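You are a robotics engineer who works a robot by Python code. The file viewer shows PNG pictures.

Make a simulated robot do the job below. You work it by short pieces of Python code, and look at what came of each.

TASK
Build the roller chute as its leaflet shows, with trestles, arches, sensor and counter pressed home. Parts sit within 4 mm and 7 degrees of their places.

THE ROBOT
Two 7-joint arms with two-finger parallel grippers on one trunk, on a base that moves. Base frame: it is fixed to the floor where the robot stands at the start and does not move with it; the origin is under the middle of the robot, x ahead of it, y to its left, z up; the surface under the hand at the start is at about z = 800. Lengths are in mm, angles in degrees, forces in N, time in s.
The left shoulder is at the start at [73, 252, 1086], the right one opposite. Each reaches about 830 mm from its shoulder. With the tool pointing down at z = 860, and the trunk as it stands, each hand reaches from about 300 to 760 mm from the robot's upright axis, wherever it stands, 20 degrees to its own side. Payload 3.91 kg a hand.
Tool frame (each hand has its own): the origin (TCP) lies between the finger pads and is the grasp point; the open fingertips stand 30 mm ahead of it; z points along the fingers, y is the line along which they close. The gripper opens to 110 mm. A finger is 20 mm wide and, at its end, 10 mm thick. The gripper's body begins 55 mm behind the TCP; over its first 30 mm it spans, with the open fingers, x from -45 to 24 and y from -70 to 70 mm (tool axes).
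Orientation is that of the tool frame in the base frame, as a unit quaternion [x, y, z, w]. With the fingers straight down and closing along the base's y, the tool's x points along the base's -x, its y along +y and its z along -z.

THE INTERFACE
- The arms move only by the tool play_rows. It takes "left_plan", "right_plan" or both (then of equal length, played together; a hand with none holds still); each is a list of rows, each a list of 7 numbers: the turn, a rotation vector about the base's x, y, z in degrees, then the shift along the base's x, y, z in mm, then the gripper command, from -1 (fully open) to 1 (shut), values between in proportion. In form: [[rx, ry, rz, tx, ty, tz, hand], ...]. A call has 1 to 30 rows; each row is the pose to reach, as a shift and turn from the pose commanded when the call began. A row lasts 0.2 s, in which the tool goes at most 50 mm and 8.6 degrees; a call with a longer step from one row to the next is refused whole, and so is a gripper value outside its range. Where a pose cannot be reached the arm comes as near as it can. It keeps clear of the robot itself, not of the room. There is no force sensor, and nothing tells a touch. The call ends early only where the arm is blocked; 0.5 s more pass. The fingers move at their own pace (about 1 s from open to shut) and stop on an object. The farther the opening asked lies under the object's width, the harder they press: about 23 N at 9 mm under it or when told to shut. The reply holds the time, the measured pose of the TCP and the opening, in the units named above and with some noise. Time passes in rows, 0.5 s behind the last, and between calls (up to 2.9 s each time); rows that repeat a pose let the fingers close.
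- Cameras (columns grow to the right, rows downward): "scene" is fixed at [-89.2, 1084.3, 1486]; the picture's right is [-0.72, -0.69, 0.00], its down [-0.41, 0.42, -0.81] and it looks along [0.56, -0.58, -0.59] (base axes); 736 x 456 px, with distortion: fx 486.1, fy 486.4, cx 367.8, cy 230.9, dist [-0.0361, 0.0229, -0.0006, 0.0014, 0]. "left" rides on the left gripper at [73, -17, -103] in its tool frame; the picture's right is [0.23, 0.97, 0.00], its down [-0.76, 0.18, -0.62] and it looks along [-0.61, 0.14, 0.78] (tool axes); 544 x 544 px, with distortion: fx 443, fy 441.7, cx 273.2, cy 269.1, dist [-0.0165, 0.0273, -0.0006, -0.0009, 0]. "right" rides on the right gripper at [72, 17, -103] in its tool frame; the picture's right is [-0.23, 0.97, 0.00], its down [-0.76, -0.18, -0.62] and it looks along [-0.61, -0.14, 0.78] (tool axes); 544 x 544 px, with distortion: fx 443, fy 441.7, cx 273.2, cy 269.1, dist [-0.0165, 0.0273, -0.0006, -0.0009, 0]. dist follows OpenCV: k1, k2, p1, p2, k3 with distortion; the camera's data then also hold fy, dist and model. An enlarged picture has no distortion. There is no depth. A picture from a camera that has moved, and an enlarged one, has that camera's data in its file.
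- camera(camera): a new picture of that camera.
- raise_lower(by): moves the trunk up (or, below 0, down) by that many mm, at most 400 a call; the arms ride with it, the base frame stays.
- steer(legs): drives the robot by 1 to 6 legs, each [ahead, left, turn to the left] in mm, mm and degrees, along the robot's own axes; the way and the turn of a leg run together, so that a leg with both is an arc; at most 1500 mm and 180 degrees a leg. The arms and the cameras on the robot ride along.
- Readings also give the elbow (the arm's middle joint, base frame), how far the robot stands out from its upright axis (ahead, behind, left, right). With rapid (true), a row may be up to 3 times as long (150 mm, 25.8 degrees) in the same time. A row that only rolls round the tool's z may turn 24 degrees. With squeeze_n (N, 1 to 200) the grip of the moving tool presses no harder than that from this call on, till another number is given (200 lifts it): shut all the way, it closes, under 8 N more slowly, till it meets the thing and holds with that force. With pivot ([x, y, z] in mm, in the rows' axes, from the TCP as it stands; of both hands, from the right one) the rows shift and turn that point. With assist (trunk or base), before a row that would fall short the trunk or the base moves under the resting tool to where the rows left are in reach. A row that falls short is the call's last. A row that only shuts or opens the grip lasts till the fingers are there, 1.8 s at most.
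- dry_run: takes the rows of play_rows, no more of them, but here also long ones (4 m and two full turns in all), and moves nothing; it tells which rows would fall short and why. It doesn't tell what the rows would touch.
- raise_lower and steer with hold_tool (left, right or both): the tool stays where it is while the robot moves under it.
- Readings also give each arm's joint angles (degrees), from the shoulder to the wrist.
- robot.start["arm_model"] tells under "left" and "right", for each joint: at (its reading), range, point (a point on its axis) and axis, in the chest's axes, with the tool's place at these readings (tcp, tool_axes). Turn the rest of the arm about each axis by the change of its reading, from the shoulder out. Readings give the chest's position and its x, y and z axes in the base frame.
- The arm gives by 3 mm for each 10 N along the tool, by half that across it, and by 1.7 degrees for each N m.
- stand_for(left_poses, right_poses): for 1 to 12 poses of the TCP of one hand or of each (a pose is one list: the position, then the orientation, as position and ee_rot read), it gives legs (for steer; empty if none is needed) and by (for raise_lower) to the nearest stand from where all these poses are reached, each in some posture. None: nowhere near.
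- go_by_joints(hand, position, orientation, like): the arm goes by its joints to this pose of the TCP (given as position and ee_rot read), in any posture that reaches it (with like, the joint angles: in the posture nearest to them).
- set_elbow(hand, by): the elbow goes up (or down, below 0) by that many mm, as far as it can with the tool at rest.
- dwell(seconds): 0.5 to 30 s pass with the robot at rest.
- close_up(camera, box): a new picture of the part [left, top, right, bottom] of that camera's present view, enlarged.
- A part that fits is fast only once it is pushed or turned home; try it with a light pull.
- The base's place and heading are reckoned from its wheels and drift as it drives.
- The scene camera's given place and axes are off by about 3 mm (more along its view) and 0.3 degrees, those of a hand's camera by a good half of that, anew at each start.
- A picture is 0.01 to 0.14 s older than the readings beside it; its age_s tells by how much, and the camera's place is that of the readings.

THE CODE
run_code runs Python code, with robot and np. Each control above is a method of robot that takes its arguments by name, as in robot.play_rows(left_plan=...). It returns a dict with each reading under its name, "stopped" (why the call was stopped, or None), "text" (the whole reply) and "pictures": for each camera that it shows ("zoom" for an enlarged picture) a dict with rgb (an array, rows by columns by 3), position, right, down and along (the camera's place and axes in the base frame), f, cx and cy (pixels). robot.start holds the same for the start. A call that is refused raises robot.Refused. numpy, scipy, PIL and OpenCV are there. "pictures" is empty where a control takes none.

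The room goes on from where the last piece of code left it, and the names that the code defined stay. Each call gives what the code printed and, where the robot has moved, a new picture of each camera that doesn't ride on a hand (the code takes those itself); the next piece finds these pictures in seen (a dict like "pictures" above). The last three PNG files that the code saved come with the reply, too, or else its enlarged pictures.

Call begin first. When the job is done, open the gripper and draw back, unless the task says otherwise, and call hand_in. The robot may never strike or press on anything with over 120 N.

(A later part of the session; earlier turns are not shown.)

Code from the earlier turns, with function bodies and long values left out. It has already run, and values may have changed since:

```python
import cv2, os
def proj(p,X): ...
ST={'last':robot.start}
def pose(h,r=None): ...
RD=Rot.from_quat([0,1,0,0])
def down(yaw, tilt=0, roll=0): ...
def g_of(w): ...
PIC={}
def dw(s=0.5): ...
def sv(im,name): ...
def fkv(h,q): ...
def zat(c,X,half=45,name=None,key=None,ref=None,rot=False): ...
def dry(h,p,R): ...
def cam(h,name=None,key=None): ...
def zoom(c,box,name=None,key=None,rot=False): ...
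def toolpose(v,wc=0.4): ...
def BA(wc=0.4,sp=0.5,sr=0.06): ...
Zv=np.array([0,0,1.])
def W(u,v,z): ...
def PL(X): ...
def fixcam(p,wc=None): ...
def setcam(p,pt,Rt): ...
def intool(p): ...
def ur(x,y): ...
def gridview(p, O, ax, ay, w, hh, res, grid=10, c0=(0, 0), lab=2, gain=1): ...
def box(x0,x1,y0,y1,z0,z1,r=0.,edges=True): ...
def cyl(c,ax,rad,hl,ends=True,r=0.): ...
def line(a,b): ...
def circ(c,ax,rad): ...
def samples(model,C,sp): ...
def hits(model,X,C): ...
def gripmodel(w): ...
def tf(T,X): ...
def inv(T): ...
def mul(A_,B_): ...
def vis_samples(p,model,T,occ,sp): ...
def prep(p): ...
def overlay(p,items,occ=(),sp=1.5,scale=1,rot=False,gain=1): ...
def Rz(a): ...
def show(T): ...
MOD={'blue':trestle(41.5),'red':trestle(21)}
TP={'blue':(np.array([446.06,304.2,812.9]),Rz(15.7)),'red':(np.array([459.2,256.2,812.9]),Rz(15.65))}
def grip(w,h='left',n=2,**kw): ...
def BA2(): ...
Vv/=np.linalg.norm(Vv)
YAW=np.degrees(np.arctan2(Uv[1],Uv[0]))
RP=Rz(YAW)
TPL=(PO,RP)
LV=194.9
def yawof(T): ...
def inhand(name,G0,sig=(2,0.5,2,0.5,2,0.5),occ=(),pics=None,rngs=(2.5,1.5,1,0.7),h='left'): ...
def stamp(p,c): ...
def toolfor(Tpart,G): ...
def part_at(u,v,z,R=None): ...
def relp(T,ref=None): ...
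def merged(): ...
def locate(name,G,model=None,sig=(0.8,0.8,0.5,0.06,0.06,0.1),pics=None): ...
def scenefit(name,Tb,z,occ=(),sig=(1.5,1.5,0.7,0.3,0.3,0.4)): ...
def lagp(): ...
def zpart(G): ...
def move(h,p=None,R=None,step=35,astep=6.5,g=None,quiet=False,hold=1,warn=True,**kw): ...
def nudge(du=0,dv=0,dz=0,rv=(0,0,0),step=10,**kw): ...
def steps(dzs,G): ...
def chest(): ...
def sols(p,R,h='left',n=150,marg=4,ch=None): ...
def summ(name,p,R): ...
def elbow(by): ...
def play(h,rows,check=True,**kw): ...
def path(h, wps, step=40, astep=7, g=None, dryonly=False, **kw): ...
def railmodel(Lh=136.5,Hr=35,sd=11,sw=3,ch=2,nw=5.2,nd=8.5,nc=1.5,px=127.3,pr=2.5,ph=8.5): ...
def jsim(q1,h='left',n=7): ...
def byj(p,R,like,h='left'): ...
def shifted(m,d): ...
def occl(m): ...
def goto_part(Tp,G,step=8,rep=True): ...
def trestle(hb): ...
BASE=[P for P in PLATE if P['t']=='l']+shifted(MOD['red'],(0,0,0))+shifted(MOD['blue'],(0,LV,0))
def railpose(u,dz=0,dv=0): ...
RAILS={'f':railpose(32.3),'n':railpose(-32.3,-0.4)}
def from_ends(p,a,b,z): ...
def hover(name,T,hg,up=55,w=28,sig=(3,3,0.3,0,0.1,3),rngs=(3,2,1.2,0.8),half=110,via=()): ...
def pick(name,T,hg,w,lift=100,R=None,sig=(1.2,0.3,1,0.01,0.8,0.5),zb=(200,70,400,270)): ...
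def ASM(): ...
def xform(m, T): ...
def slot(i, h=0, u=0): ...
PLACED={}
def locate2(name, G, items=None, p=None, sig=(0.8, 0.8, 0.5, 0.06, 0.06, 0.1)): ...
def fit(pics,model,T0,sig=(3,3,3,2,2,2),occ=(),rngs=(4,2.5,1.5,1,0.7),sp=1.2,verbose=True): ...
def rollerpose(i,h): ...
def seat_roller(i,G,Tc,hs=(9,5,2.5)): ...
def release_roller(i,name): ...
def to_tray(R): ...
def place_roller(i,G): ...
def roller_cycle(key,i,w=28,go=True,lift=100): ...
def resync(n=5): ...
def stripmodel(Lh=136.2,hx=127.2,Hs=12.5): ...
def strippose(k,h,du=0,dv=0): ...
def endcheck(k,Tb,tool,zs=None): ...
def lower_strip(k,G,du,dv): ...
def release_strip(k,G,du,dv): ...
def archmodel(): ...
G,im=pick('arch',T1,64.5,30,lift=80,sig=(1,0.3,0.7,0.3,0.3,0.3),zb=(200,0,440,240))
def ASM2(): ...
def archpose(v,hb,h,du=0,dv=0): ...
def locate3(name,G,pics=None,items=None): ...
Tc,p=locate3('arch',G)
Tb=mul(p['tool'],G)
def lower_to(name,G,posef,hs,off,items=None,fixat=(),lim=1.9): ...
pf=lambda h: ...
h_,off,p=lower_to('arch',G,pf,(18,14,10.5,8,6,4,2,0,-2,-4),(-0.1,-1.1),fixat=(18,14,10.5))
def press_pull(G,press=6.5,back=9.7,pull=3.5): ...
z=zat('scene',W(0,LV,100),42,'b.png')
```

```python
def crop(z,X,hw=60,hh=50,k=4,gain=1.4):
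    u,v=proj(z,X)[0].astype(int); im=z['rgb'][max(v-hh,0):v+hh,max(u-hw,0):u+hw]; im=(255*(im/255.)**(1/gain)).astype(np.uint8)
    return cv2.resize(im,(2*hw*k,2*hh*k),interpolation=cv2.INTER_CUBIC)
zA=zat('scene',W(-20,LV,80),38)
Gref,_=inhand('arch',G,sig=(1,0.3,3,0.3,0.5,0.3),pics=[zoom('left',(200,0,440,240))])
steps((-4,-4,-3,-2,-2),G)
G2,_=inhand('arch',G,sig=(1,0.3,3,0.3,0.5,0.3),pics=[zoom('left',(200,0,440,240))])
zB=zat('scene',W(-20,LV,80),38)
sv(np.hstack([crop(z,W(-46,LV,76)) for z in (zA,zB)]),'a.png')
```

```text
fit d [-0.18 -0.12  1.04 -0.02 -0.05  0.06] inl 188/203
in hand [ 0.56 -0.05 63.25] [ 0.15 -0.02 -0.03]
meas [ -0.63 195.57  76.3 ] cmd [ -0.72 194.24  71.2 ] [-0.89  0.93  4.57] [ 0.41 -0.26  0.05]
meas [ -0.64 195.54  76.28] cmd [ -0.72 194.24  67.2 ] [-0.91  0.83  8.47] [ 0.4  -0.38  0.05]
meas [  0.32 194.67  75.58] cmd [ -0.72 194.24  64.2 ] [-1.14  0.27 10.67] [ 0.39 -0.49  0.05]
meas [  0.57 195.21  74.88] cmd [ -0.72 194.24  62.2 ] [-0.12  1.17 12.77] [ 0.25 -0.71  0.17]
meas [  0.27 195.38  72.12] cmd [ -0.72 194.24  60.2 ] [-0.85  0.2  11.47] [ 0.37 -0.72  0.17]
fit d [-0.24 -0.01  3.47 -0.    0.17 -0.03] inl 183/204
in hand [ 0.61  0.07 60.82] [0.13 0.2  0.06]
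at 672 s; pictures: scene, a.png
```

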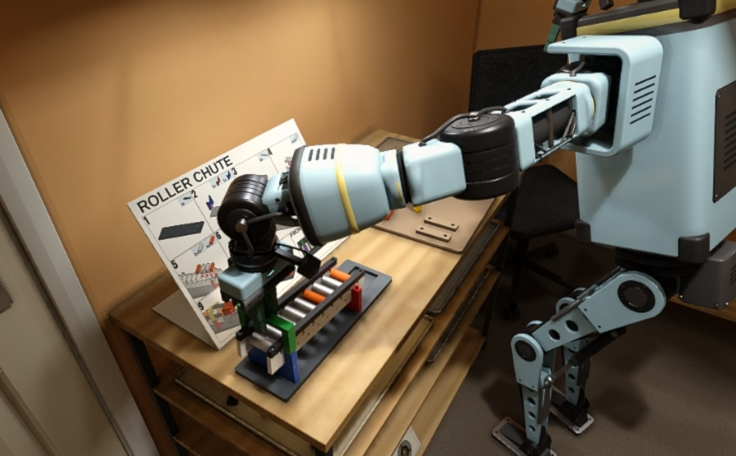

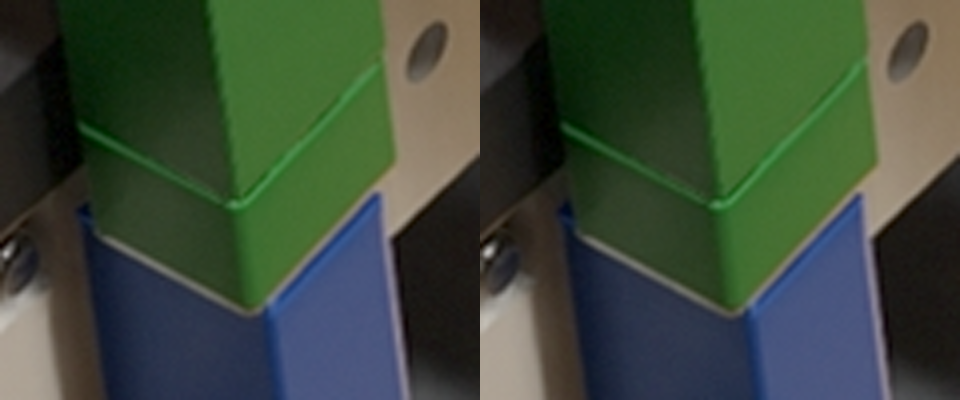

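```python
G=(G[0]+[0,0,-3.0],G[1])
def shift_px(za,zb,X,hw=40):
    u,v=proj(za,X)[0].astype(int); f=lambda z:np.log(z['rgb'][v-hw:v+hw,u-hw:u+hw].astype(np.float32).mean(2)+10)
    M=np.eye(2,3,dtype=np.float32)
    try: _,M=cv2.findTransformECC(f(za),f(zb),M,cv2.MOTION_TRANSLATION,(3,100,1e-5),None,5)
    except cv2.error: return None
    return M[:,2]*np.linalg.norm(X-za['position'])/za['f']
nudge(0,0,11.5,step=3); dw(); print(*lagp())
z0=zat('scene',W(-20,LV,80),38); Xs=W(-46,LV,105)
print('vs pressed',shift_px(zB,z0,Xs,25))
for k in range(4):
    nudge(0,0,1); dw(); z=zat('scene',W(-20,LV,80),38); print(k+1,'lag',lagp()[0],'arch moved',shift_px(z0,z,Xs,25))
sv(np.hstack([crop(zz,W(-46,LV,76)) for zz in (z0,z)]),'a.png')
```

```text
[-0.47  0.53  0.17] [ 0.06 -0.34  0.05]
vs pressed [-0.49 -0.21]
1 lag [-0.35  0.61 -0.63] arch moved [-0.16 -0.27]
2 lag [ 0.82  1.27 -1.03] arch moved [-0.25 -1.02]
3 lag [ 0.82  1.27 -2.03] arch moved [-0.24 -0.99]
4 lag [-0.83  0.3  -0.03] arch moved [-0.13  1.91]
at 678 s; pictures: scene, a.png
```

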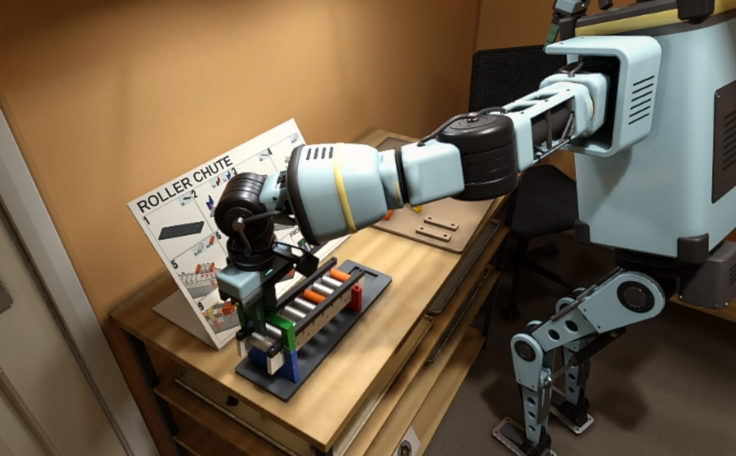

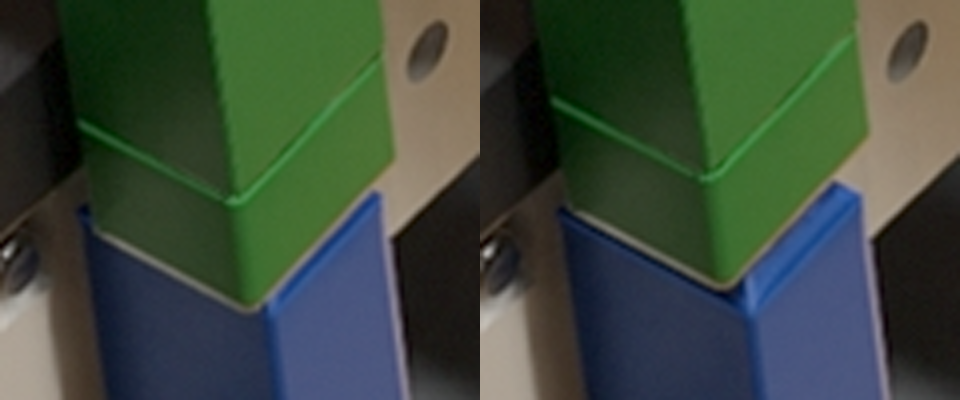

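```python
nudge(0.4,0.6,-6.5,step=3); print(*lagp()); nudge(0,0,2); grip(32,n=3); nudge(0,0,45,step=20)
PLACED['arch_g']=archpose(LV,41.5,0)
# side view from downhill, looking towards +V
Rv=down(YAW+90,-35); pv=W(0,LV-90,160); print(dry('left',pv,Rv))
path('left',[(W(0,LV-60,200),down(YAW+45)),(W(0,LV-95,175),down(YAW+90,-15)),(pv,Rv)],g=-1); dw(); p=cam('left','l.png','av1'); print(PL(p['position']))
zs=[zat('left',W(u,LV-8,76),45,ref=p) for u in (-46,46)]
sv(np.hstack([(255*(z['rgb'][::-1,::-1]/255.)**0.7).astype(np.uint8) for z in zs]),'a.png')
```

```text
[-1.14 -0.83  3.17] [ 0.15 -0.58  0.17]
opening 32.0
every row is in reach
left cmd [415.85 726.29 974.55] lag [ 0.45  0.71 -0.15] [ 0.02 -0.05  0.01] open 110.3 q [92.6, 112.4, -91.5, 103.2, 57.5, -80.4, 108.7] elbow [148.2, 579.3, 1224.8]
[ 18.8  -14.15 204.09]
at 686 s; pictures: scene, l.png, a.png
```

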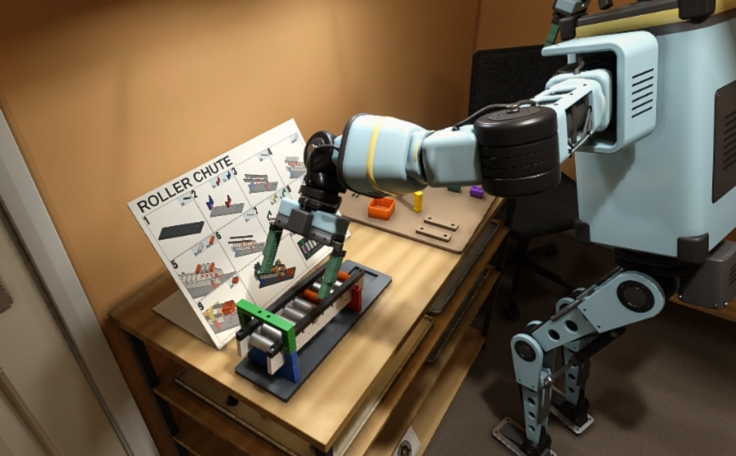

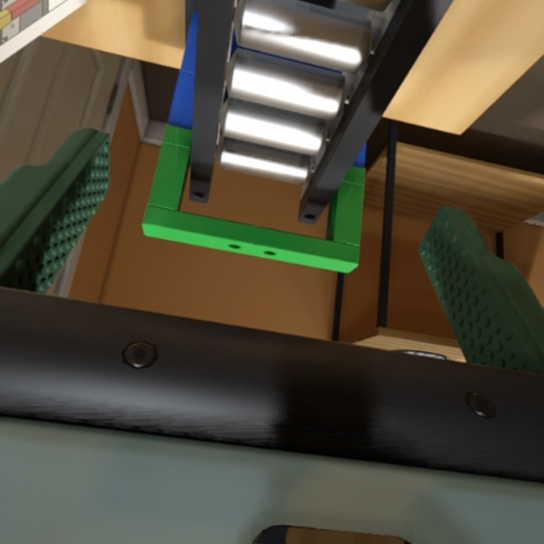

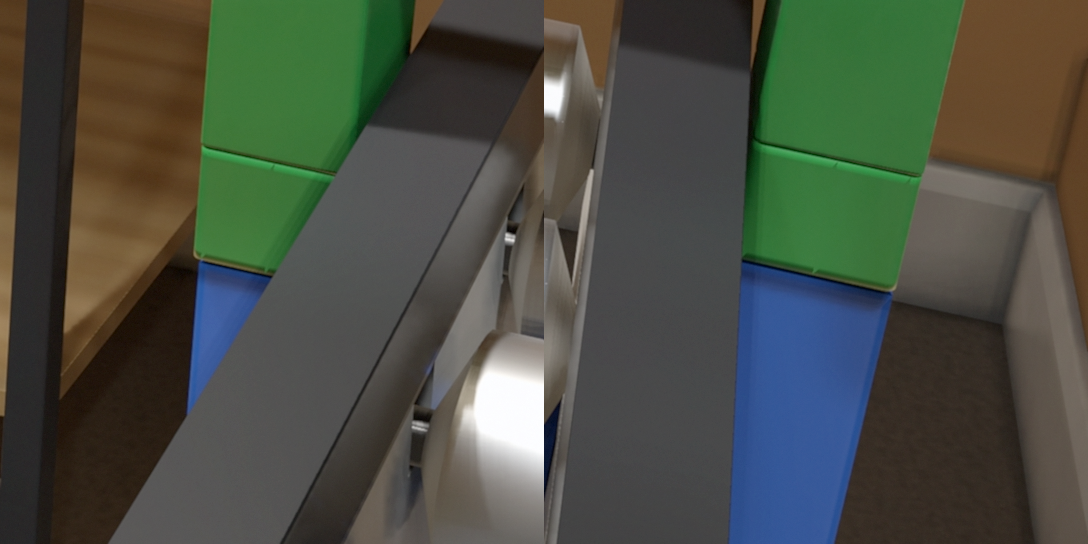

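```python
p=PIC['av1']
Tt=fit([p]+zs,MOD['blue'],TP['blue'],(1,1,1,0.05,0.05,0.05),ASM2()[1:]+[(MOD['arch'],PLACED['arch_g'])],rngs=(1.5,1,0.7))
Ta=fit([p]+zs,MOD['arch'],PLACED['arch_g'],(1,1,2,0.5,0.5,0.5),ASM2(),rngs=(2,1.5,1,0.7)); print(*relp(Ta))
Rv=down(YAW,-50); pv=W(-120,LV-20,115)
path('left',[(W(-20,LV-95,190),down(YAW+60,-20)),(W(-90,LV-60,170),down(YAW+20,-35)),(pv,Rv)]); dw(); p=cam('left','l.png','av2'); print(PL(p['position']))
z=zat('left',W(-53,LV,80),45,None,'av2z',ref=p)
sv(np.hstack([(255*(z['rgb'][::-1,::-1]/255.)**0.7).astype(np.uint8),gridview(z,W(-53,LV,78),-Vv,Zv,544,544,0.05,1,(0,78),2,1.4)]),'a.png')
```

```text
fit d [ 0.13  0.03  0.36 -0.   -0.   -0.  ] inl 97/305
fit d [-0.32 -0.81  0.12  0.1   0.01  0.06] inl 341/478
[ -0.32 194.09  76.12] [0.1  0.01 0.06]
left cmd [283.67 769.07 929.55] lag [-0.07 -0.97 -0.65] [-0.13  0.   -0.09] open 110.3 q [123.7, 146.6, -109.6, 84.5, 124.2, -44.1, -63.2] elbow [-22.0, 485.2, 1121.8]
[-247.01  156.78  126.41]
at 690 s; pictures: scene, l.png, a.png
```

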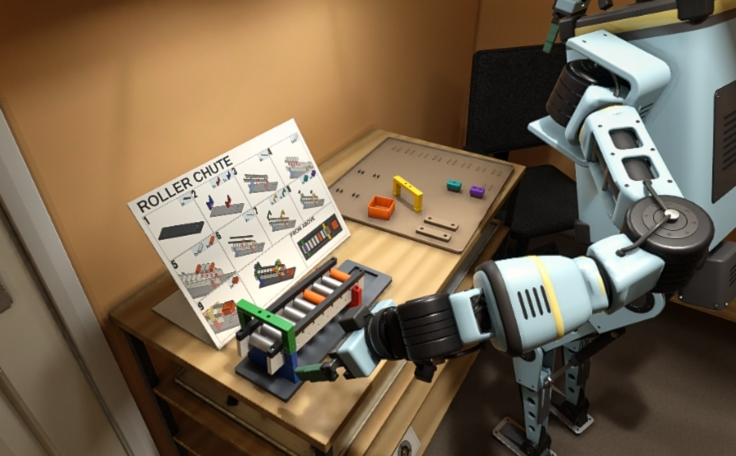

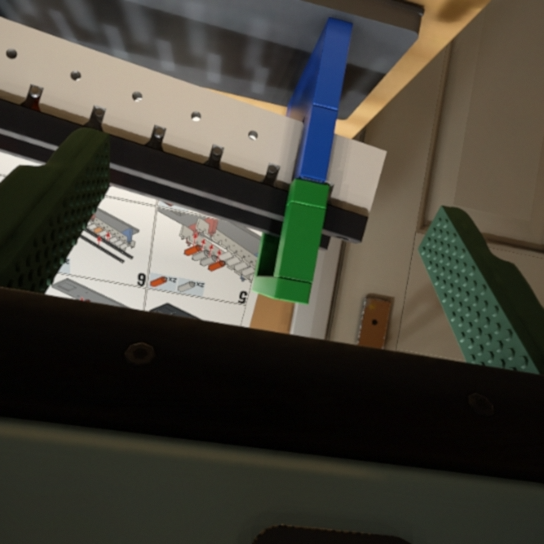

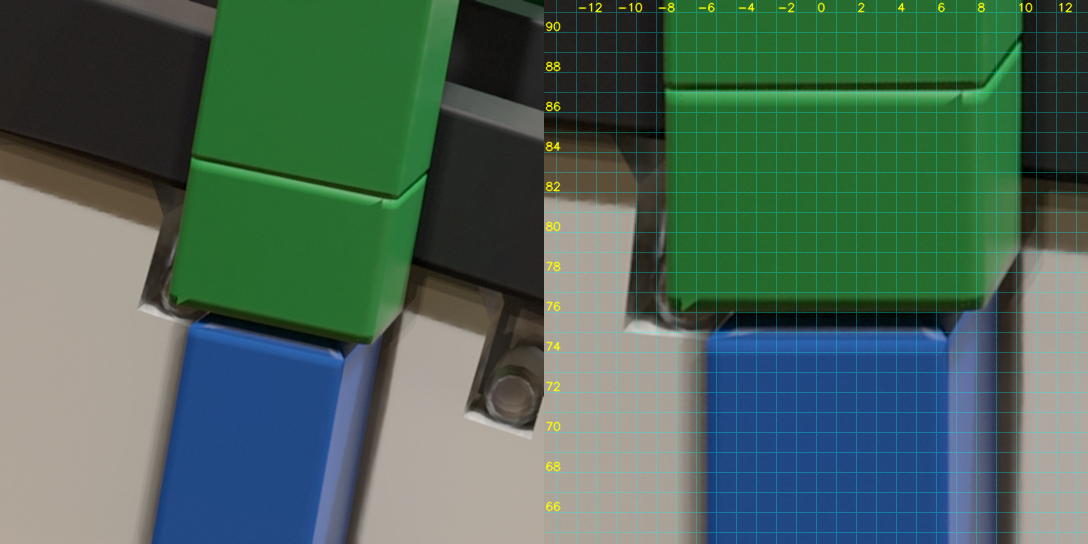

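```python
path('left',[(W(-90,LV-40,170),down(YAW,-35)),(W(-40,LV-10,200),down(YAW,-10)),(W(0,LV,190),down(YAW))])
grip(0,n=3); move('left',W(0,LV,168),down(YAW),step=10); dw()
Xs=W(-53,LV,87); z0=zat('scene',W(-20,LV,90),38)
Tc=fit([cam('left')],MOD['arch'],PLACED['arch_g'],(1,1,0.5,0.05,0.05,0.1),ASM2(),rngs=(2,1.2,0.8))
for zc_ in (163,160,157,154,151,148,145,142):
    move('left',W(0,LV,zc_),down(YAW),step=3,quiet=True,warn=False); dw(); z=zat('scene',W(-20,LV,90),38)
    print(zc_,'tcp',PL(pose('left')[0]),'lag',*lagp(),'arch moved',shift_px(z0,z,Xs,22))
sv(np.hstack([crop(zz,W(-46,LV,76)) for zz in (z0,z)]),'a.png')
```

```text
left cmd [ 396.65  814.21 1004.55] lag [-1.95  0.39  1.65] [ 0.  -0.   0.2] open 110.3 q [73.4, 105.6, -74.1, 54.0, 109.3, -79.9, -32.3] elbow [198.8, 579.6, 1239.1]
opening 0.0
left cmd [396.65 814.21 982.55] lag [-0.25 -0.11  0.35] [-0.01  0.11  0.31] open 0.0 q [73.7, 104.8, -78.4, 54.2, 111.4, -76.4, -32.5]
fit d [-0.79 -0.32  0.03 -0.   -0.   -0.  ] inl 160/189
163 tcp [ -0.53 195.51 162.55] lag [-0.53  0.61 -0.45] [0.01 0.11 0.2 ] arch moved [-0.    0.01]
160 tcp [  0.31 195.12 159.15] lag [ 0.31  0.22 -0.85] [-0.    0.    0.31] arch moved [-0.01 -0.22]
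157 tcp [  0.09 195.07 159.05] lag [0.09 0.17 2.05] [ 0.11 -0.01  0.2 ] arch moved [ 0.05 -0.26]
154 tcp [ -0.   195.09 159.05] lag [-0.    0.19  5.05] [ 0.2  -0.25  0.2 ] arch moved [ 0.5  -0.28]
151 tcp [ -0.06 195.31 159.05] lag [-0.06  0.41  8.05] [ 0.22 -0.14  0.2 ] arch moved [ 0.19 -0.22]
148 tcp [ -0.14 195.43 159.05] lag [-0.14  0.53 11.05] [ 0.22 -0.14  0.08] arch moved None
145 tcp [ -0.25 195.35 161.25] lag [-0.25  0.45 16.25] [ 0.32 -0.26  0.08] arch moved None
142 tcp [ -0.45 195.39 161.25] lag [-0.45  0.49 19.25] [ 0.41 -0.5   0.31] arch moved None
at 703 s; pictures: scene, a.png
```

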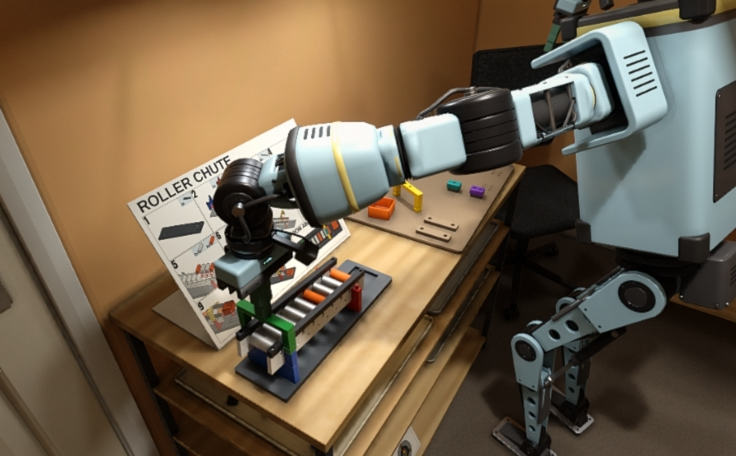

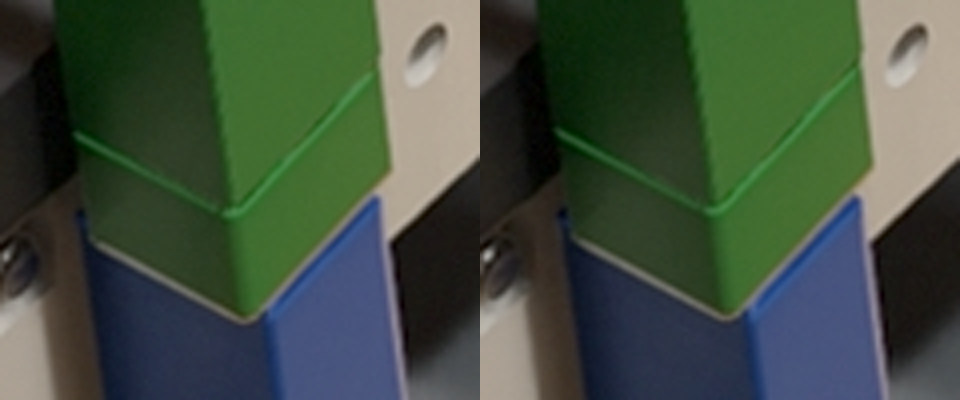

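```python
move('left',W(0,LV,170),down(YAW),step=6,quiet=True); dw(); z1=zat('scene',W(-20,LV,90),38); print('after press',shift_px(z0,z1,Xs,22))
grip(32); move('left',W(0,LV,141),down(YAW),step=10); grip(0,n=3); dw(); z2=zat('scene',W(-20,LV,90),38); print('gripped',shift_px(z1,z2,Xs,22),*lagp())
zz=[z1,z2]
for k in range(3):
    nudge(0,0,1.1); dw(); z=zat('scene',W(-20,LV,90),38); print(k+1,'lag',lagp()[0],'arch moved',shift_px(z2,z,Xs,22))
sv(np.hstack([crop(q,W(-46,LV,76),45,45) for q in (z1,z2,z)]),'a.png')
```

```text
after press None
opening 32.0
left cmd [396.65 814.21 955.55] lag [-0.15  1.19 -0.95] [-0.02  0.23  0.2 ] open 32.0 q [73.4, 103.0, -83.0, 53.1, 114.4, -72.4, -33.5]
opening 15.0
gripped [-0.02  0.02] [-0.08  0.31 -1.05] [0.02 0.23 0.2 ]
1 lag [-0.06  0.41 -2.15] arch moved None
2 lag [ 0.32 -0.19  0.35] arch moved None
3 lag [ 1.22 -0.28  0.65] arch moved [-0.27 -1.8 ]
at 713 s; pictures: scene, a.png
```

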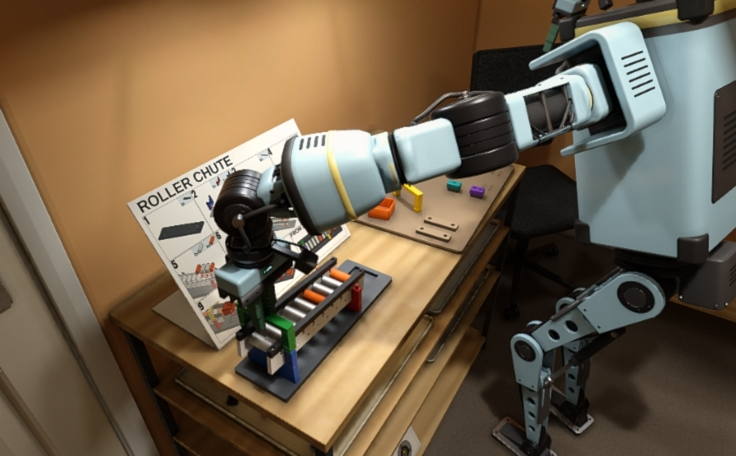

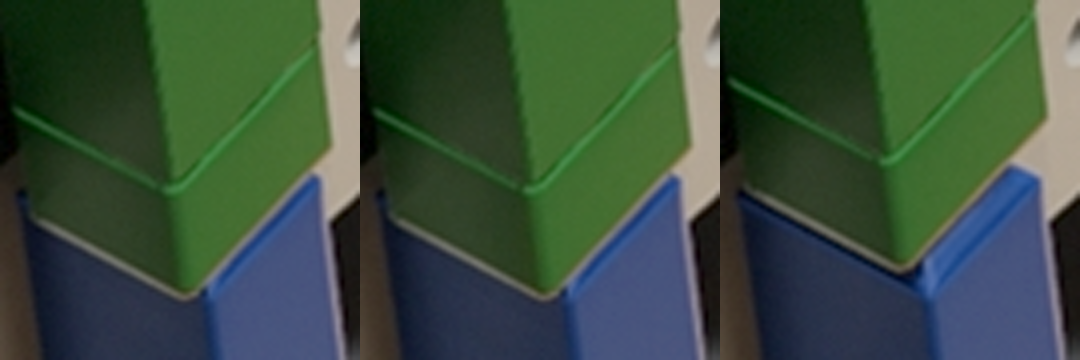

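```python
def imgoff(name,T0,z,occ):
    # displacement of a part across the scene camera's sight line, given as (sideways, equivalent height)
    w=T0[0]+[0,0,25]-z['position']; w/=np.linalg.norm(w); sx=np.cross(w,Zv); sx/=np.linalg.norm(sx); up=np.cross(sx,w)
    T=fit([z],MOD[name],T0,(3,3,3,0.01,0.01,0.01),occ,rngs=(3,2,1,0.7),sp=0.5,verbose=False); d=T[0]-T0[0]
    return np.array([d@sx,(d@up)/up[2]])
def archoff():
    z=zat('scene',W(-20,LV,100),38); return imgoff('arch',PLACED['arch_g'],z,ASM2()+[(gripmodel(ST['last']['left_opening']),pose('left'))]),z
print('now',archoff()[0]); Gh=(np.array([0,0,64.]),RD)
for dz in (-3.3,-3,-3,-3):
    nudge(0,0,dz,step=3); dw(); print(dz,lagp()[0],archoff()[0])
nudge(0,0,8.5,step=3); dw(); print('relaxed',lagp()[0],archoff()[0])
grip(28,n=3); dw(); print('released',archoff()[0])
grip(0,n=6,squeeze_n=1.5); dw(); print('weak grip',archoff()[0])
for k in range(3):
    nudge(0,0,2,step=2); dw(); print(k,lagp()[0],archoff()[0])
```

```text
now [0.14 3.63]
-3.3 [-0.59 -0.6  -1.25] [0.18 0.64]
-3 [-0.61 -0.7   1.35] [0.22 0.39]
-3 [-0.63 -0.8   4.35] [0.27 0.39]
-3 [-0.78 -0.56  7.25] [0.26 0.14]
relaxed [-0.64 -0.39 -1.15] [0.1  0.07]
opening 28.2
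released [0.12 0.46]
opening 15.8
weak grip [ 0.07 -0.2 ]
0 [-0.18  1.25 -1.05] [0.06 1.33]
1 [-1.61  0.34 -0.65] [0.05 3.62]
2 [ 0.14  0.36 -0.05] [0.03 5.5 ]
at 726 s; pictures: scene, 1468_zoom.png, 1471_zoom.png, 1474_zoom.png
```

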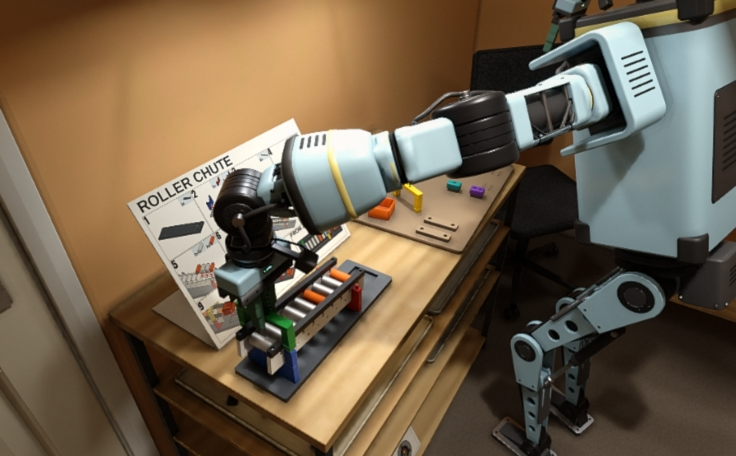

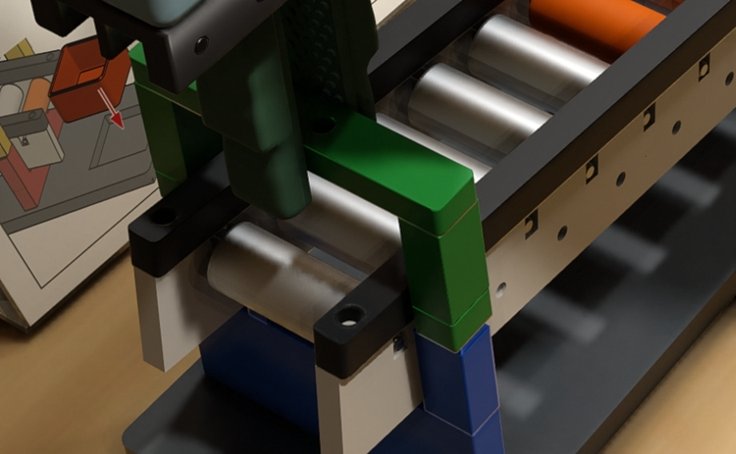

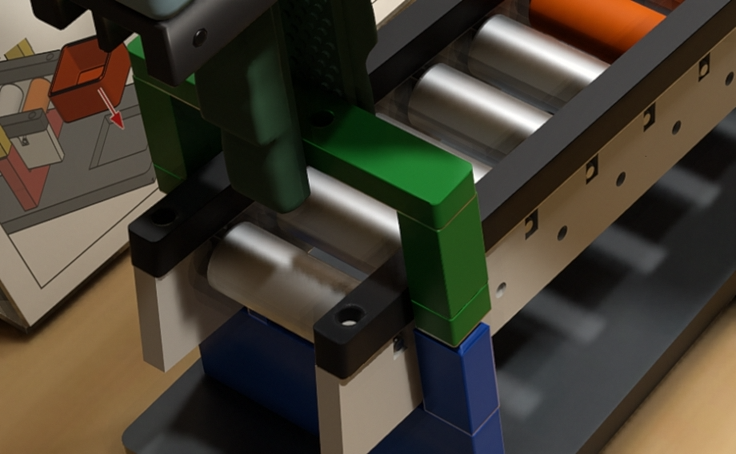

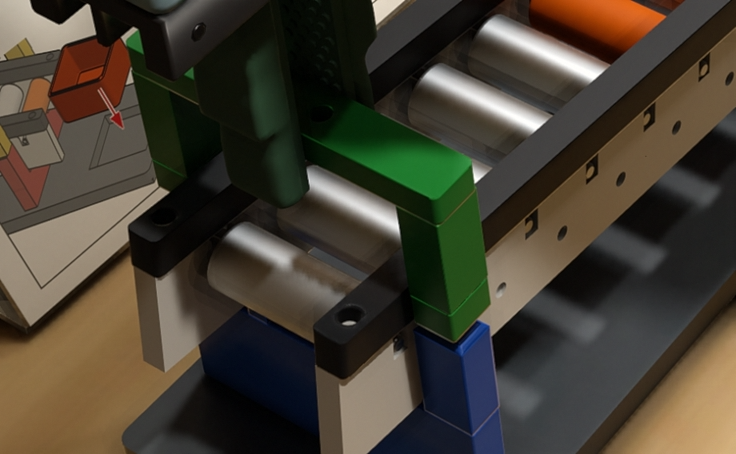

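```python
grip(0,n=4,squeeze_n=200); nudge(0,0,17,step=5); dw()
PG=PLACED.pop('arch_g')
G,_=inhand('arch',(np.array([0,0,64.]),RD),sig=(1,0.3,0.7,0.3,0.3,0.3),pics=[zoom('left',(200,0,440,240))])
def archoff(name='arch',T0=PG,X=W(-20,LV,100)):
    z=zat('scene',X,38); return imgoff(name,T0,z,ASM2()+[(gripmodel(ST['last']['left_opening']),pose('left'))]).round(2)
h_,off,p=lower_to('arch',G,pf,(18,14,10.5,6,3,0),(-0.3,-0.3),fixat=(18,14,10.5))
print(off,archoff())
for dz in (-2,-2,-3,-3):
    nudge(0,0,dz,step=3); dw(); print(dz,lagp()[0],archoff())
dw(2)
nudge(0,0,8,step=3); dw(); print('relaxed',lagp()[0],archoff())
grip(28,n=3); dw(); print('released',archoff())
grip(0,n=6,squeeze_n=1.5); dw(); print('weak grip',archoff())
for k in range(2):
    nudge(0,0,2,step=2); dw(); print(k,lagp()[0],archoff())
sv(np.zeros((8,8,3),np.uint8),'a.png')
```

```text
opening 15.1
fit d [-0.48 -0.04  0.13 -0.14 -0.02  0.03] inl 181/203
in hand [ 0.48 -0.04 63.87] [ 0.14 -0.02 -0.03]
   cam shift [ 0.4  -0.35 -0.06] [[0.0, -0.4, -0.0], [0.3, -0.1, 0.0], [0.4, -0.5, -0.1]]
 h 18 err [ 0.31  0.81 -0.2 ] lag [ 1.54  0.63 -0.12] [-0.15 -0.14  0.23]
   cam shift [-0.29 -0.56  0.01] [[-0.0, -0.6, -0.0], [-0.0, -0.3, -0.0], [-0.4, -0.7, -0.1]]
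 h 14 err [ 0.19 -0.05 -0.32] lag [0.8  0.58 0.18] [-0.15 -0.14  0.23]
   cam shift [-0.21 -0.5   0.03] [[0.1, -0.6, -0.0], [0.1, -0.4, 0.0], [-0.3, -0.4, -0.1]]
 h 10.5 err [ 0.41 -0.3  -0.76] lag [ 0.58  1.24 -1.22] [-0.15 -0.13  0.12]
   cam shift [-0.13 -0.73  0.03] [[-0.0, -0.8, -0.0], [0.3, -0.3, 0.0], [-0.2, -0.6, -0.1]]
 h 6 err [-0.17  0.43  0.04] lag [-0.02  1.22  0.28] [-0.15 -0.14  0.23]
   cam shift [-0.12 -1.08  0.02] [[0.1, -1.3, -0.0], [0.5, 0.1, 0.1], [-0.2, -1.0, -0.1]]
 h 3 err [-0.23  0.24 -0.49] lag [-0.2  -0.07 -0.52] [-0.15 -0.14  0.23]
   cam shift [ 0.14 -0.06  0.08] [[-0.4, -0.1, -0.0], [0.5, -0.1, 0.1], [0.1, -0.2, -0.0]]
 h 0 err [0.1  0.55 0.29] lag [0.61 2.21 0.38] [-0.04 -0.15  0.23]
[-0.94 -0.62] [0.11 0.33]
-2 [0.54 1.92 2.28] [0.22 0.58]
-2 [0.54 1.92 4.28] [0.2  0.57]
-3 [0.54 1.92 7.28] [0.22 0.61]
-3 [ 0.45  1.94 10.18] [0.24 0.61]
relaxed [0.52 1.82 2.18] [0.23 0.71]
opening 28.3
released [0.2  0.81]
opening 16.0
weak grip [0.23 0.73]
0 [-0.44  0.7  -2.32] [0.27 0.77]
1 [-1.11 -0.48 -1.82] [0.2  0.78]
at 749 s; pictures: scene, a.png
```

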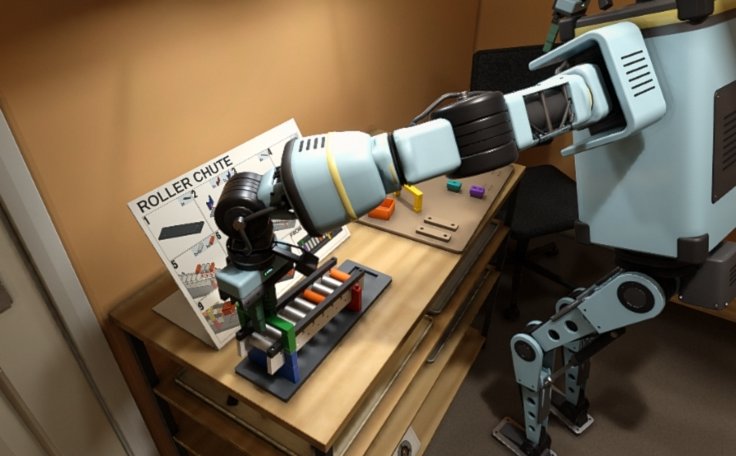

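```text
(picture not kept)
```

```python
grip(32,n=4); grip(40,n=2,squeeze_n=200); print(archoff()); nudge(0,0,45,step=20); PLACED['arch_g']=PG
T=TP['yellow']; R=down(yawof(T))
path('left',[([490,500,1010],down(0)),([560,300,985],R),(T[0]+[0,0,64.5+45],R)],g=g_of(50)); dw()
p=cam('left'); z=zat('left',T[0]+[0,0,50],150,ref=p)
T1=fit([p,z],MOD['arch'],T,(2,2,0.3,0.05,0.05,1),rngs=(2.5,1.5,1,0.7)); print(show(T1)); assert fit.frac>0.5 and np.linalg.norm(fit.x[:3])<2.5
G,im=pick('arch',T1,64.5,30,lift=90,sig=(1,0.3,0.7,0.3,0.3,0.3),zb=(200,0,440,240))
path('left',[([520,380,990],down(YAW)),toolfor(archpose(0,21,50),G)])
move('left',*toolfor(archpose(0,21,20),G),step=12); dw()
Tc,p=locate3('arch',G); print(*relp(Tc))
z=zat('scene',W(0,0,85),42); T=scenefit('arch',Tc,z,ASM2(),sig=(1.5,1.5,0.5,0.2,0.2,0.3))
sv(np.hstack([im[:454],overlay(z,[(MOD['arch'],Tc),(BASE,TPL)],ASM2()[1:]+[(gripmodel(16),p['tool'])],sp=2.5,gain=1.3)[:,100:640]]),'a.png')
```

```text
opening 31.8
opening 39.9
[0.14 0.84]
left cmd [584.2  239.35 914.04] lag [-1.5  -0.15 -0.34] [ 0.21 -0.14  0.25] open 50.0 q [71.3, 56.7, -59.4, 116.1, 70.4, -96.1, 46.8] elbow [403.2, 491.2, 1082.3]
fit d [ 0.32  0.39 -0.02  0.   -0.    0.19] inl 578/761
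pos [584.61 239.65 804.53] ypr [-13.16  -0.     0.  ]
opening 29.7
lag [-0.71 -0.45 -0.73]
opening 14.8
fit d [-0.35  0.02  0.14 -0.09  0.01  0.01] inl 190/204
in hand [ 0.35  0.02 64.36] [ 0.09  0.01 -0.01]
left cmd [438.59 623.76 984.41] lag [-0.49 -1.86 -1.11] [0.13 0.12 0.32] open 14.8 q [67.5, 116.8, -71.6, 104.2, 103.1, -66.6, 7.5] elbow [157.3, 569.8, 1288.8]
left cmd [438.59 623.76 954.41] lag [-0.79  0.34 -0.51] [0.13 0.12 0.32] open 14.8 q [66.4, 114.5, -74.9, 103.2, 101.7, -62.2, 8.0]
   cam shift [0.14 0.35 0.3 ] [[0.4, 0.3, 0.2], [0.7, 0.4, 0.1], [-0.0, 0.2, 0.0]]
[-0.12  0.09 74.72] [ 0.19 -0.1   0.27]
fit d [ 0.24 -0.6   0.09  0.02  0.05  0.1 ] inl 235/268
by scene [ 0.13 -0.51 74.82] [ 0.21 -0.05  0.37]
at 768 s; pictures: scene, a.png
```

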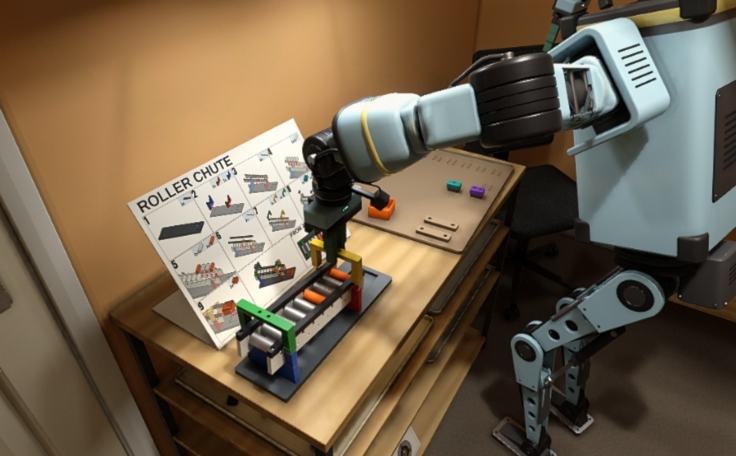

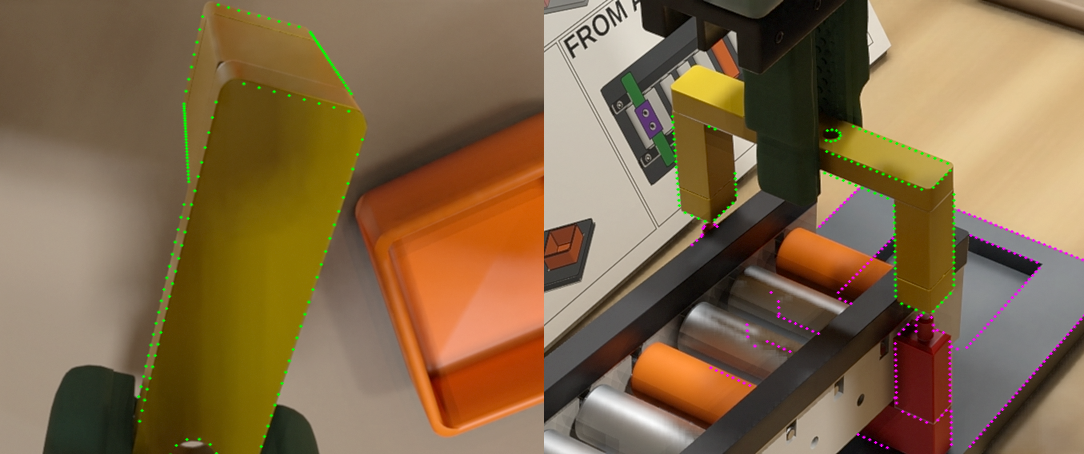

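```python
PY=archpose(0,21,0); Xy=W(-20,0,80)
pfy=lambda h:(archpose(0,21,h)[0],RP*Rz(-0.25))
h_,off,p=lower_to('arch',G,pfy,(18,14,10.5,7,4,2,0),(0.1,0),fixat=(14,10.5))
assert h_==0
ao=lambda:archoff('arch',PY,Xy)
print(off,ao())
for dz in (-2,-2,-3,-3):
    nudge(0,0,dz,step=3); dw(); print(dz,lagp()[0],ao())
dw(2)
nudge(0,0,7.5,step=3); dw(); print('relaxed',lagp()[0],ao())
grip(28,n=3); dw(); print('released',ao())
grip(0,n=6,squeeze_n=1.5); dw(); print('weak grip',ao())
for k in range(2):
    nudge(0,0,2,step=2); dw(); print(k,lagp()[0],ao())
zat('scene',Xy,42,'a.png')
```

```text
cam shift [-0.02  0.14  0.35] [[0.2, 0.1, 0.2], [0.6, 0.3, 0.1], [-0.1, 0.1, 0.0]]
 h 18 err [-0.06  0.23 -0.17] lag [-1.01  0.45  0.29] [ 0.01 -0.12  0.11]
   cam shift [-0.05  0.05  0.25] [[0.2, -0.0, 0.1], [0.4, 0.1, 0.0], [-0.1, 0.0, 0.0]]
 h 14 err [ 0.11  0.2  -1.03] lag [-0.84  0.31 -1.61] [ 0.01 -0.12  0.11]
   cam shift [ 0.01 -0.03  0.32] [[0.3, -0.1, 0.2], [0.4, 0.2, 0.1], [-0.1, -0.0, -0.0]]
 h 10.5 err [-0.02  0.2  -0.88] lag [-1.22  0.24 -1.71] [ 0.01 -0.12  0.11]
   cam shift [-0.33  0.26  0.27] [[-0.0, 0.2, 0.1], [0.2, 0.3, 0.0], [-0.5, 0.2, -0.0]]
 h 7 err [ 0.41 -0.29 -0.96] lag [-0.43  0.31 -1.11] [ 0.14 -0.02  0.23]
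   cam shift [-0.11  0.02  0.23] [[0.1, 0.0, 0.2], [0.4, 0.1, 0.1], [-0.2, -0.1, -0.0]]
 h 4 err [ 0.33 -0.22 -1.05] lag [-0.69  0.06 -1.51] [ 0.02 -0.01  0.11]
   cam shift [-0.77  0.08  0.18] [[-0.5, -0.0, -0.1], [-0.2, 0.2, -0.0], [-0.9, 0.2, -0.0]]
 h 2 err [ 0.39  0.03 -1.28] lag [-1.56  0.76 -1.61] [ 0.02 -0.01  0.11]
   cam shift [-0.45 -0.61  0.31] [[-0.2, -0.7, 0.2], [0.1, -0.3, -0.0], [-0.6, -0.5, -0.1]]
 h 0 err [ 0.45 -0.07 -0.27] lag [-0.36 -0.32 -0.81] [ 0.01 -0.12  0.11]
[ 0.04 -0.29] [0.24 1.14]
-2 [-0.34 -0.22  1.19] [0.21 1.13]
-2 [-0.36 -0.32  3.19] [0.22 1.13]
-3 [-0.36 -0.32  6.19] [0.23 1.14]
-3 [-0.36 -0.32  9.09] [0.2 1.1]
relaxed [-0.22 -0.14  1.59] [0.12 1.1 ]
opening 28.1
released [0.19 1.08]
opening 15.9
weak grip [0.21 1.06]
0 [-1.06  0.24 -1.91] [0.18 1.03]
1 [-0.04  0.23 -2.21] [0.17 1.01]
at 791 s; pictures: scene, a.png
```

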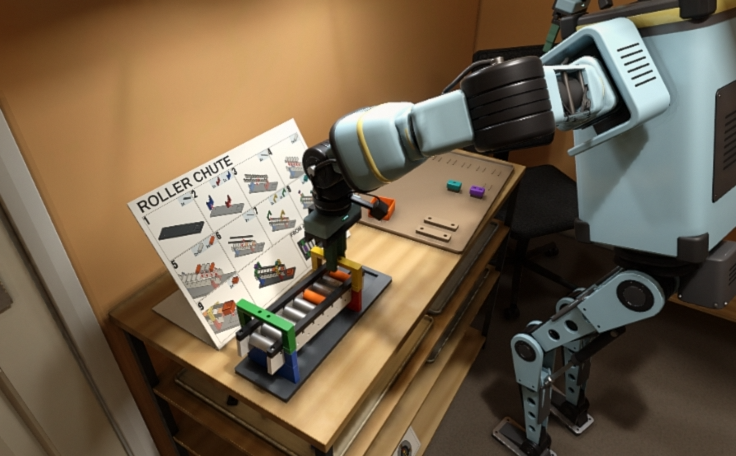

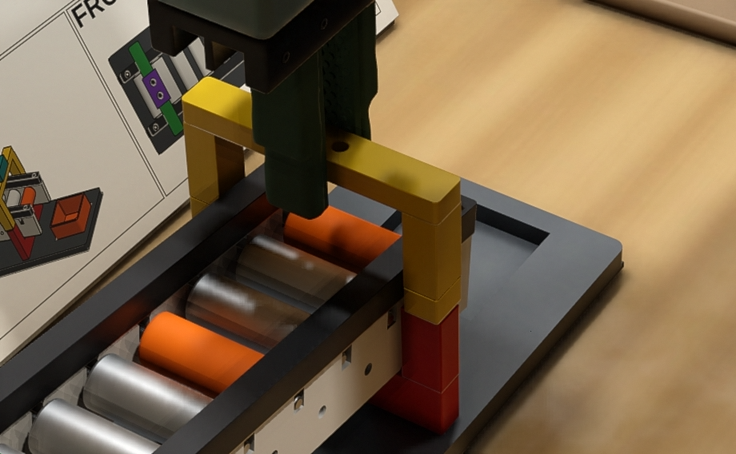

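```python
grip(32,n=4); grip(40,n=2,squeeze_n=200); print(ao()); nudge(0,0,50,step=20); PLACED['arch_y']=PY
MOD['block']=[box(-18,18,-11,11,0,15,1.3)]
path('left',[([520,380,990],down(0)),([505,110,930],down(-70,-8))],g=-1); dw(); p=cam('left'); za=zat('left',[503,92,820],150,None,'bl1',ref=p)
path('left',[([520,95,925],down(15,5))]); dw(); p=cam('left'); zb=zat('left',[503,92,820],150,None,'bl2',ref=p)
TP['teal']=fit([za,zb],MOD['block'],(np.array([533.4,101.2,813.5]),Rz(15)),(2,2,1.5,0.1,0.1,3),rngs=(3,2,1,0.7),sp=0.6); print(show(TP['teal']))
TP['purple']=fit([za,zb],MOD['block'],(np.array([470.5,84,813.5]),Rz(15)),(2,2,1.5,0.1,0.1,3),rngs=(3,2,1,0.7),sp=0.6); print(show(TP['purple']))
sv(np.hstack([overlay(z,[(MOD['block'],TP['teal']),(MOD['block'],TP['purple'])],sp=1.2,gain=1.3) for z in (za,zb)]),'a.png')
```

```text
opening 32.1
opening 39.8
[0.2  1.07]
left cmd [505. 110. 930.] lag [-1.2  0.9 -1. ] [ 0.27 -0.02  0.08] open 110.1 q [72.5, 43.5, -64.3, 130.6, 65.9, -97.7, 15.0] elbow [445.4, 427.7, 1047.5]
left cmd [520.  95. 925.] lag [-0.5  0.5 -0.2] [ 0.09 -0.01  0.19] open 110.1 q [79.5, 37.7, -70.9, 119.6, 74.0, -100.2, 99.2] elbow [470.5, 399.7, 1065.3]
fit d [ 1.52 -0.48 -0.4  -0.   -0.    0.78] inl 390/412
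pos [535.   101.13 813.1 ] ypr [15.78 -0.   -0.  ]
fit d [ 1.27 -0.7  -0.27 -0.    0.    0.31] inl 314/336
pos [471.9   83.65 813.23] ypr [15.31  0.   -0.  ]
at 802 s; pictures: scene, a.png
```

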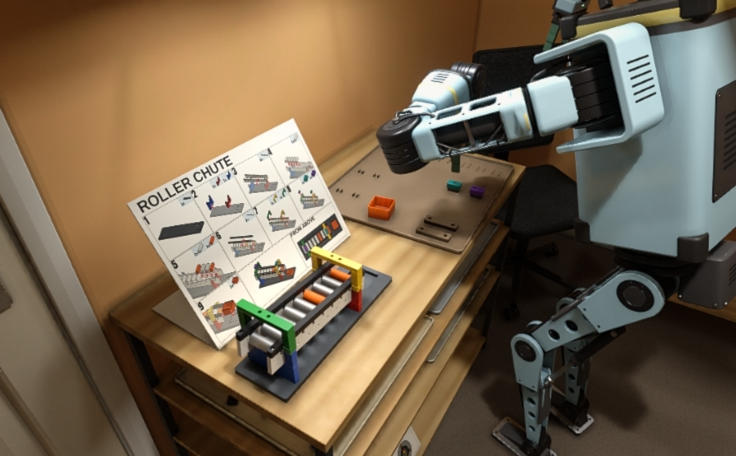

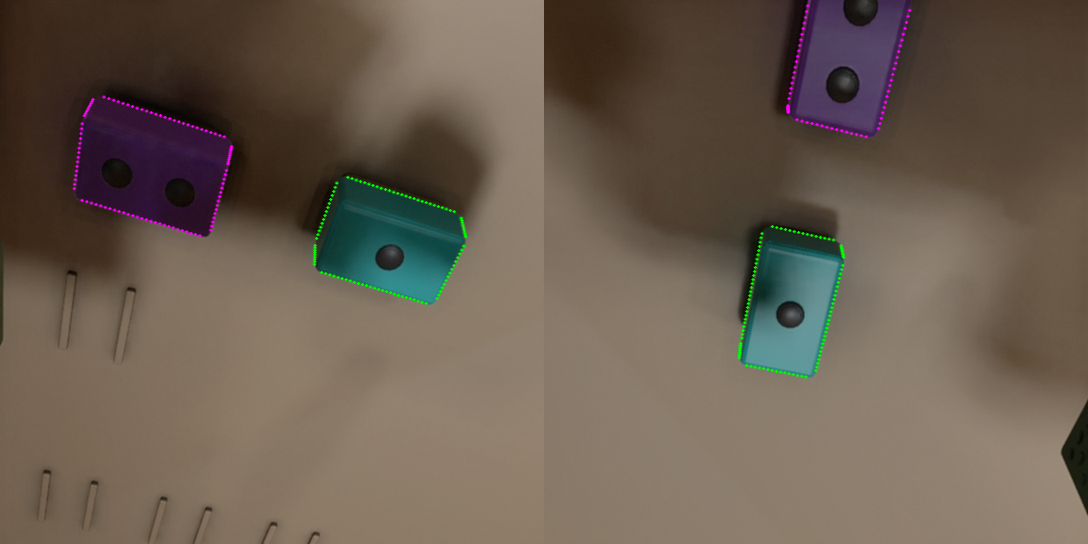

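```python
def ASM3(): return [(BASE,TPL),(MOD['arch'],PLACED['arch_g']),(MOD['arch'],PLACED['arch_y']),(MOD['rail'],RAILS['n'])]
def blockpose(v,hb,h): return part_at(0,v,hb+34.5+54.5+h)
def fetch_block(key,v,hb,ak):
    T=TP[key]; R=down(yawof(T))
    path('left',[(T[0]+[0,0,33+60],R),(T[0]+[0,0,33+45],R)],g=g_of(60)); dw()
    p=cam('left'); z=zat('left',T[0]+[0,0,8],80,ref=p)
    T1=fit([z],MOD['block'],T,(2,2,0.2,0.05,0.05,2),rngs=(2.5,1.5,1,0.7),sp=0.6); print(show(T1)); assert fit.frac>0.6 and np.linalg.norm(fit.x[:3])<2.5
    G,im=pick('block',T1,32.5,34,lift=90,sig=(1,0.3,0.7,0.3,0.3,0.3),zb=(200,80,400,280)); sv(im,'a.png'); assert fit.frac>0.5
    path('left',[([520,330,990],down(YAW)),(W(0,min(v,20)-60,200),down(YAW)),toolfor(blockpose(v,hb,36),G)])
    # look from a little to the side so that the holes show
    Tp=blockpose(v,hb,22); move('left',*toolfor((Tp[0]-22*Vv,Tp[1]),G),step=12,quiet=True); dw()
    p=cam('left'); z=zat('left',W(0,v,hb+89),110,ref=p); Tb=mul(p['tool'],G)
    Tc,_=locate3('block',G,pics=[p],items=ASM3())
    Ta=fit([p,z],MOD['arch'],PLACED[ak],(1.5,1.5,0.3,0.05,0.05,0.5),[(MOD['block'],Tb)],rngs=(2,1.2,0.8),sp=0.7); print('arch in view',*relp(Ta))
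    sv(np.hstack([im,overlay(z,[(MOD['arch'],Ta),(MOD['block'],Tb)],sp=1.2,gain=1.3)]),'a.png')
    return G
G=fetch_block('purple',LV,41.5,'arch_g')
```

```text
left cmd [471.9   83.65 891.23] lag [ 0.1   0.35 -0.43] [-0.11 -0.02 -0.25] open 60.0 q [74.7, 36.0, -76.6, 127.8, 62.8, -100.0, 108.3] elbow [459.7, 388.6, 1042.6]
fit d [ 0.54 -0.66 -0.    0.    0.    0.62] inl 191/206
pos [472.6   83.16 813.23] ypr [15.93  0.   -0.  ]
opening 34.1
lag [-0.9   0.64 -1.83]
opening 20.9
fit d [ 0.33  0.04  0.2  -0.   -0.   -0.01] inl 44/44
in hand [-0.33  0.04 32.3 ] [ 0.01 -0.    0.01]
left cmd [ 396.33  814.11 1013.34] lag [-0.33 -1.11 -0.74] [ 0.02 -0.23  0.3 ] open 20.9 q [83.6, 105.5, -77.6, 55.0, 103.1, -83.3, -30.8] elbow [194.7, 582.2, 1231.3]
   cam shift [ 0.24 -0.54  0.01] [[-0.1, -0.8, -0.0], [0.4, -0.5, 0.0], [0.2, -0.6, -0.1]]
fit d [ 0.48 -0.33  0.07 -0.    0.    0.04] inl 442/590
arch in view [  0.48 194.57  76.07] [-0.    0.    0.04]
at 817 s; pictures: scene, a.png
```

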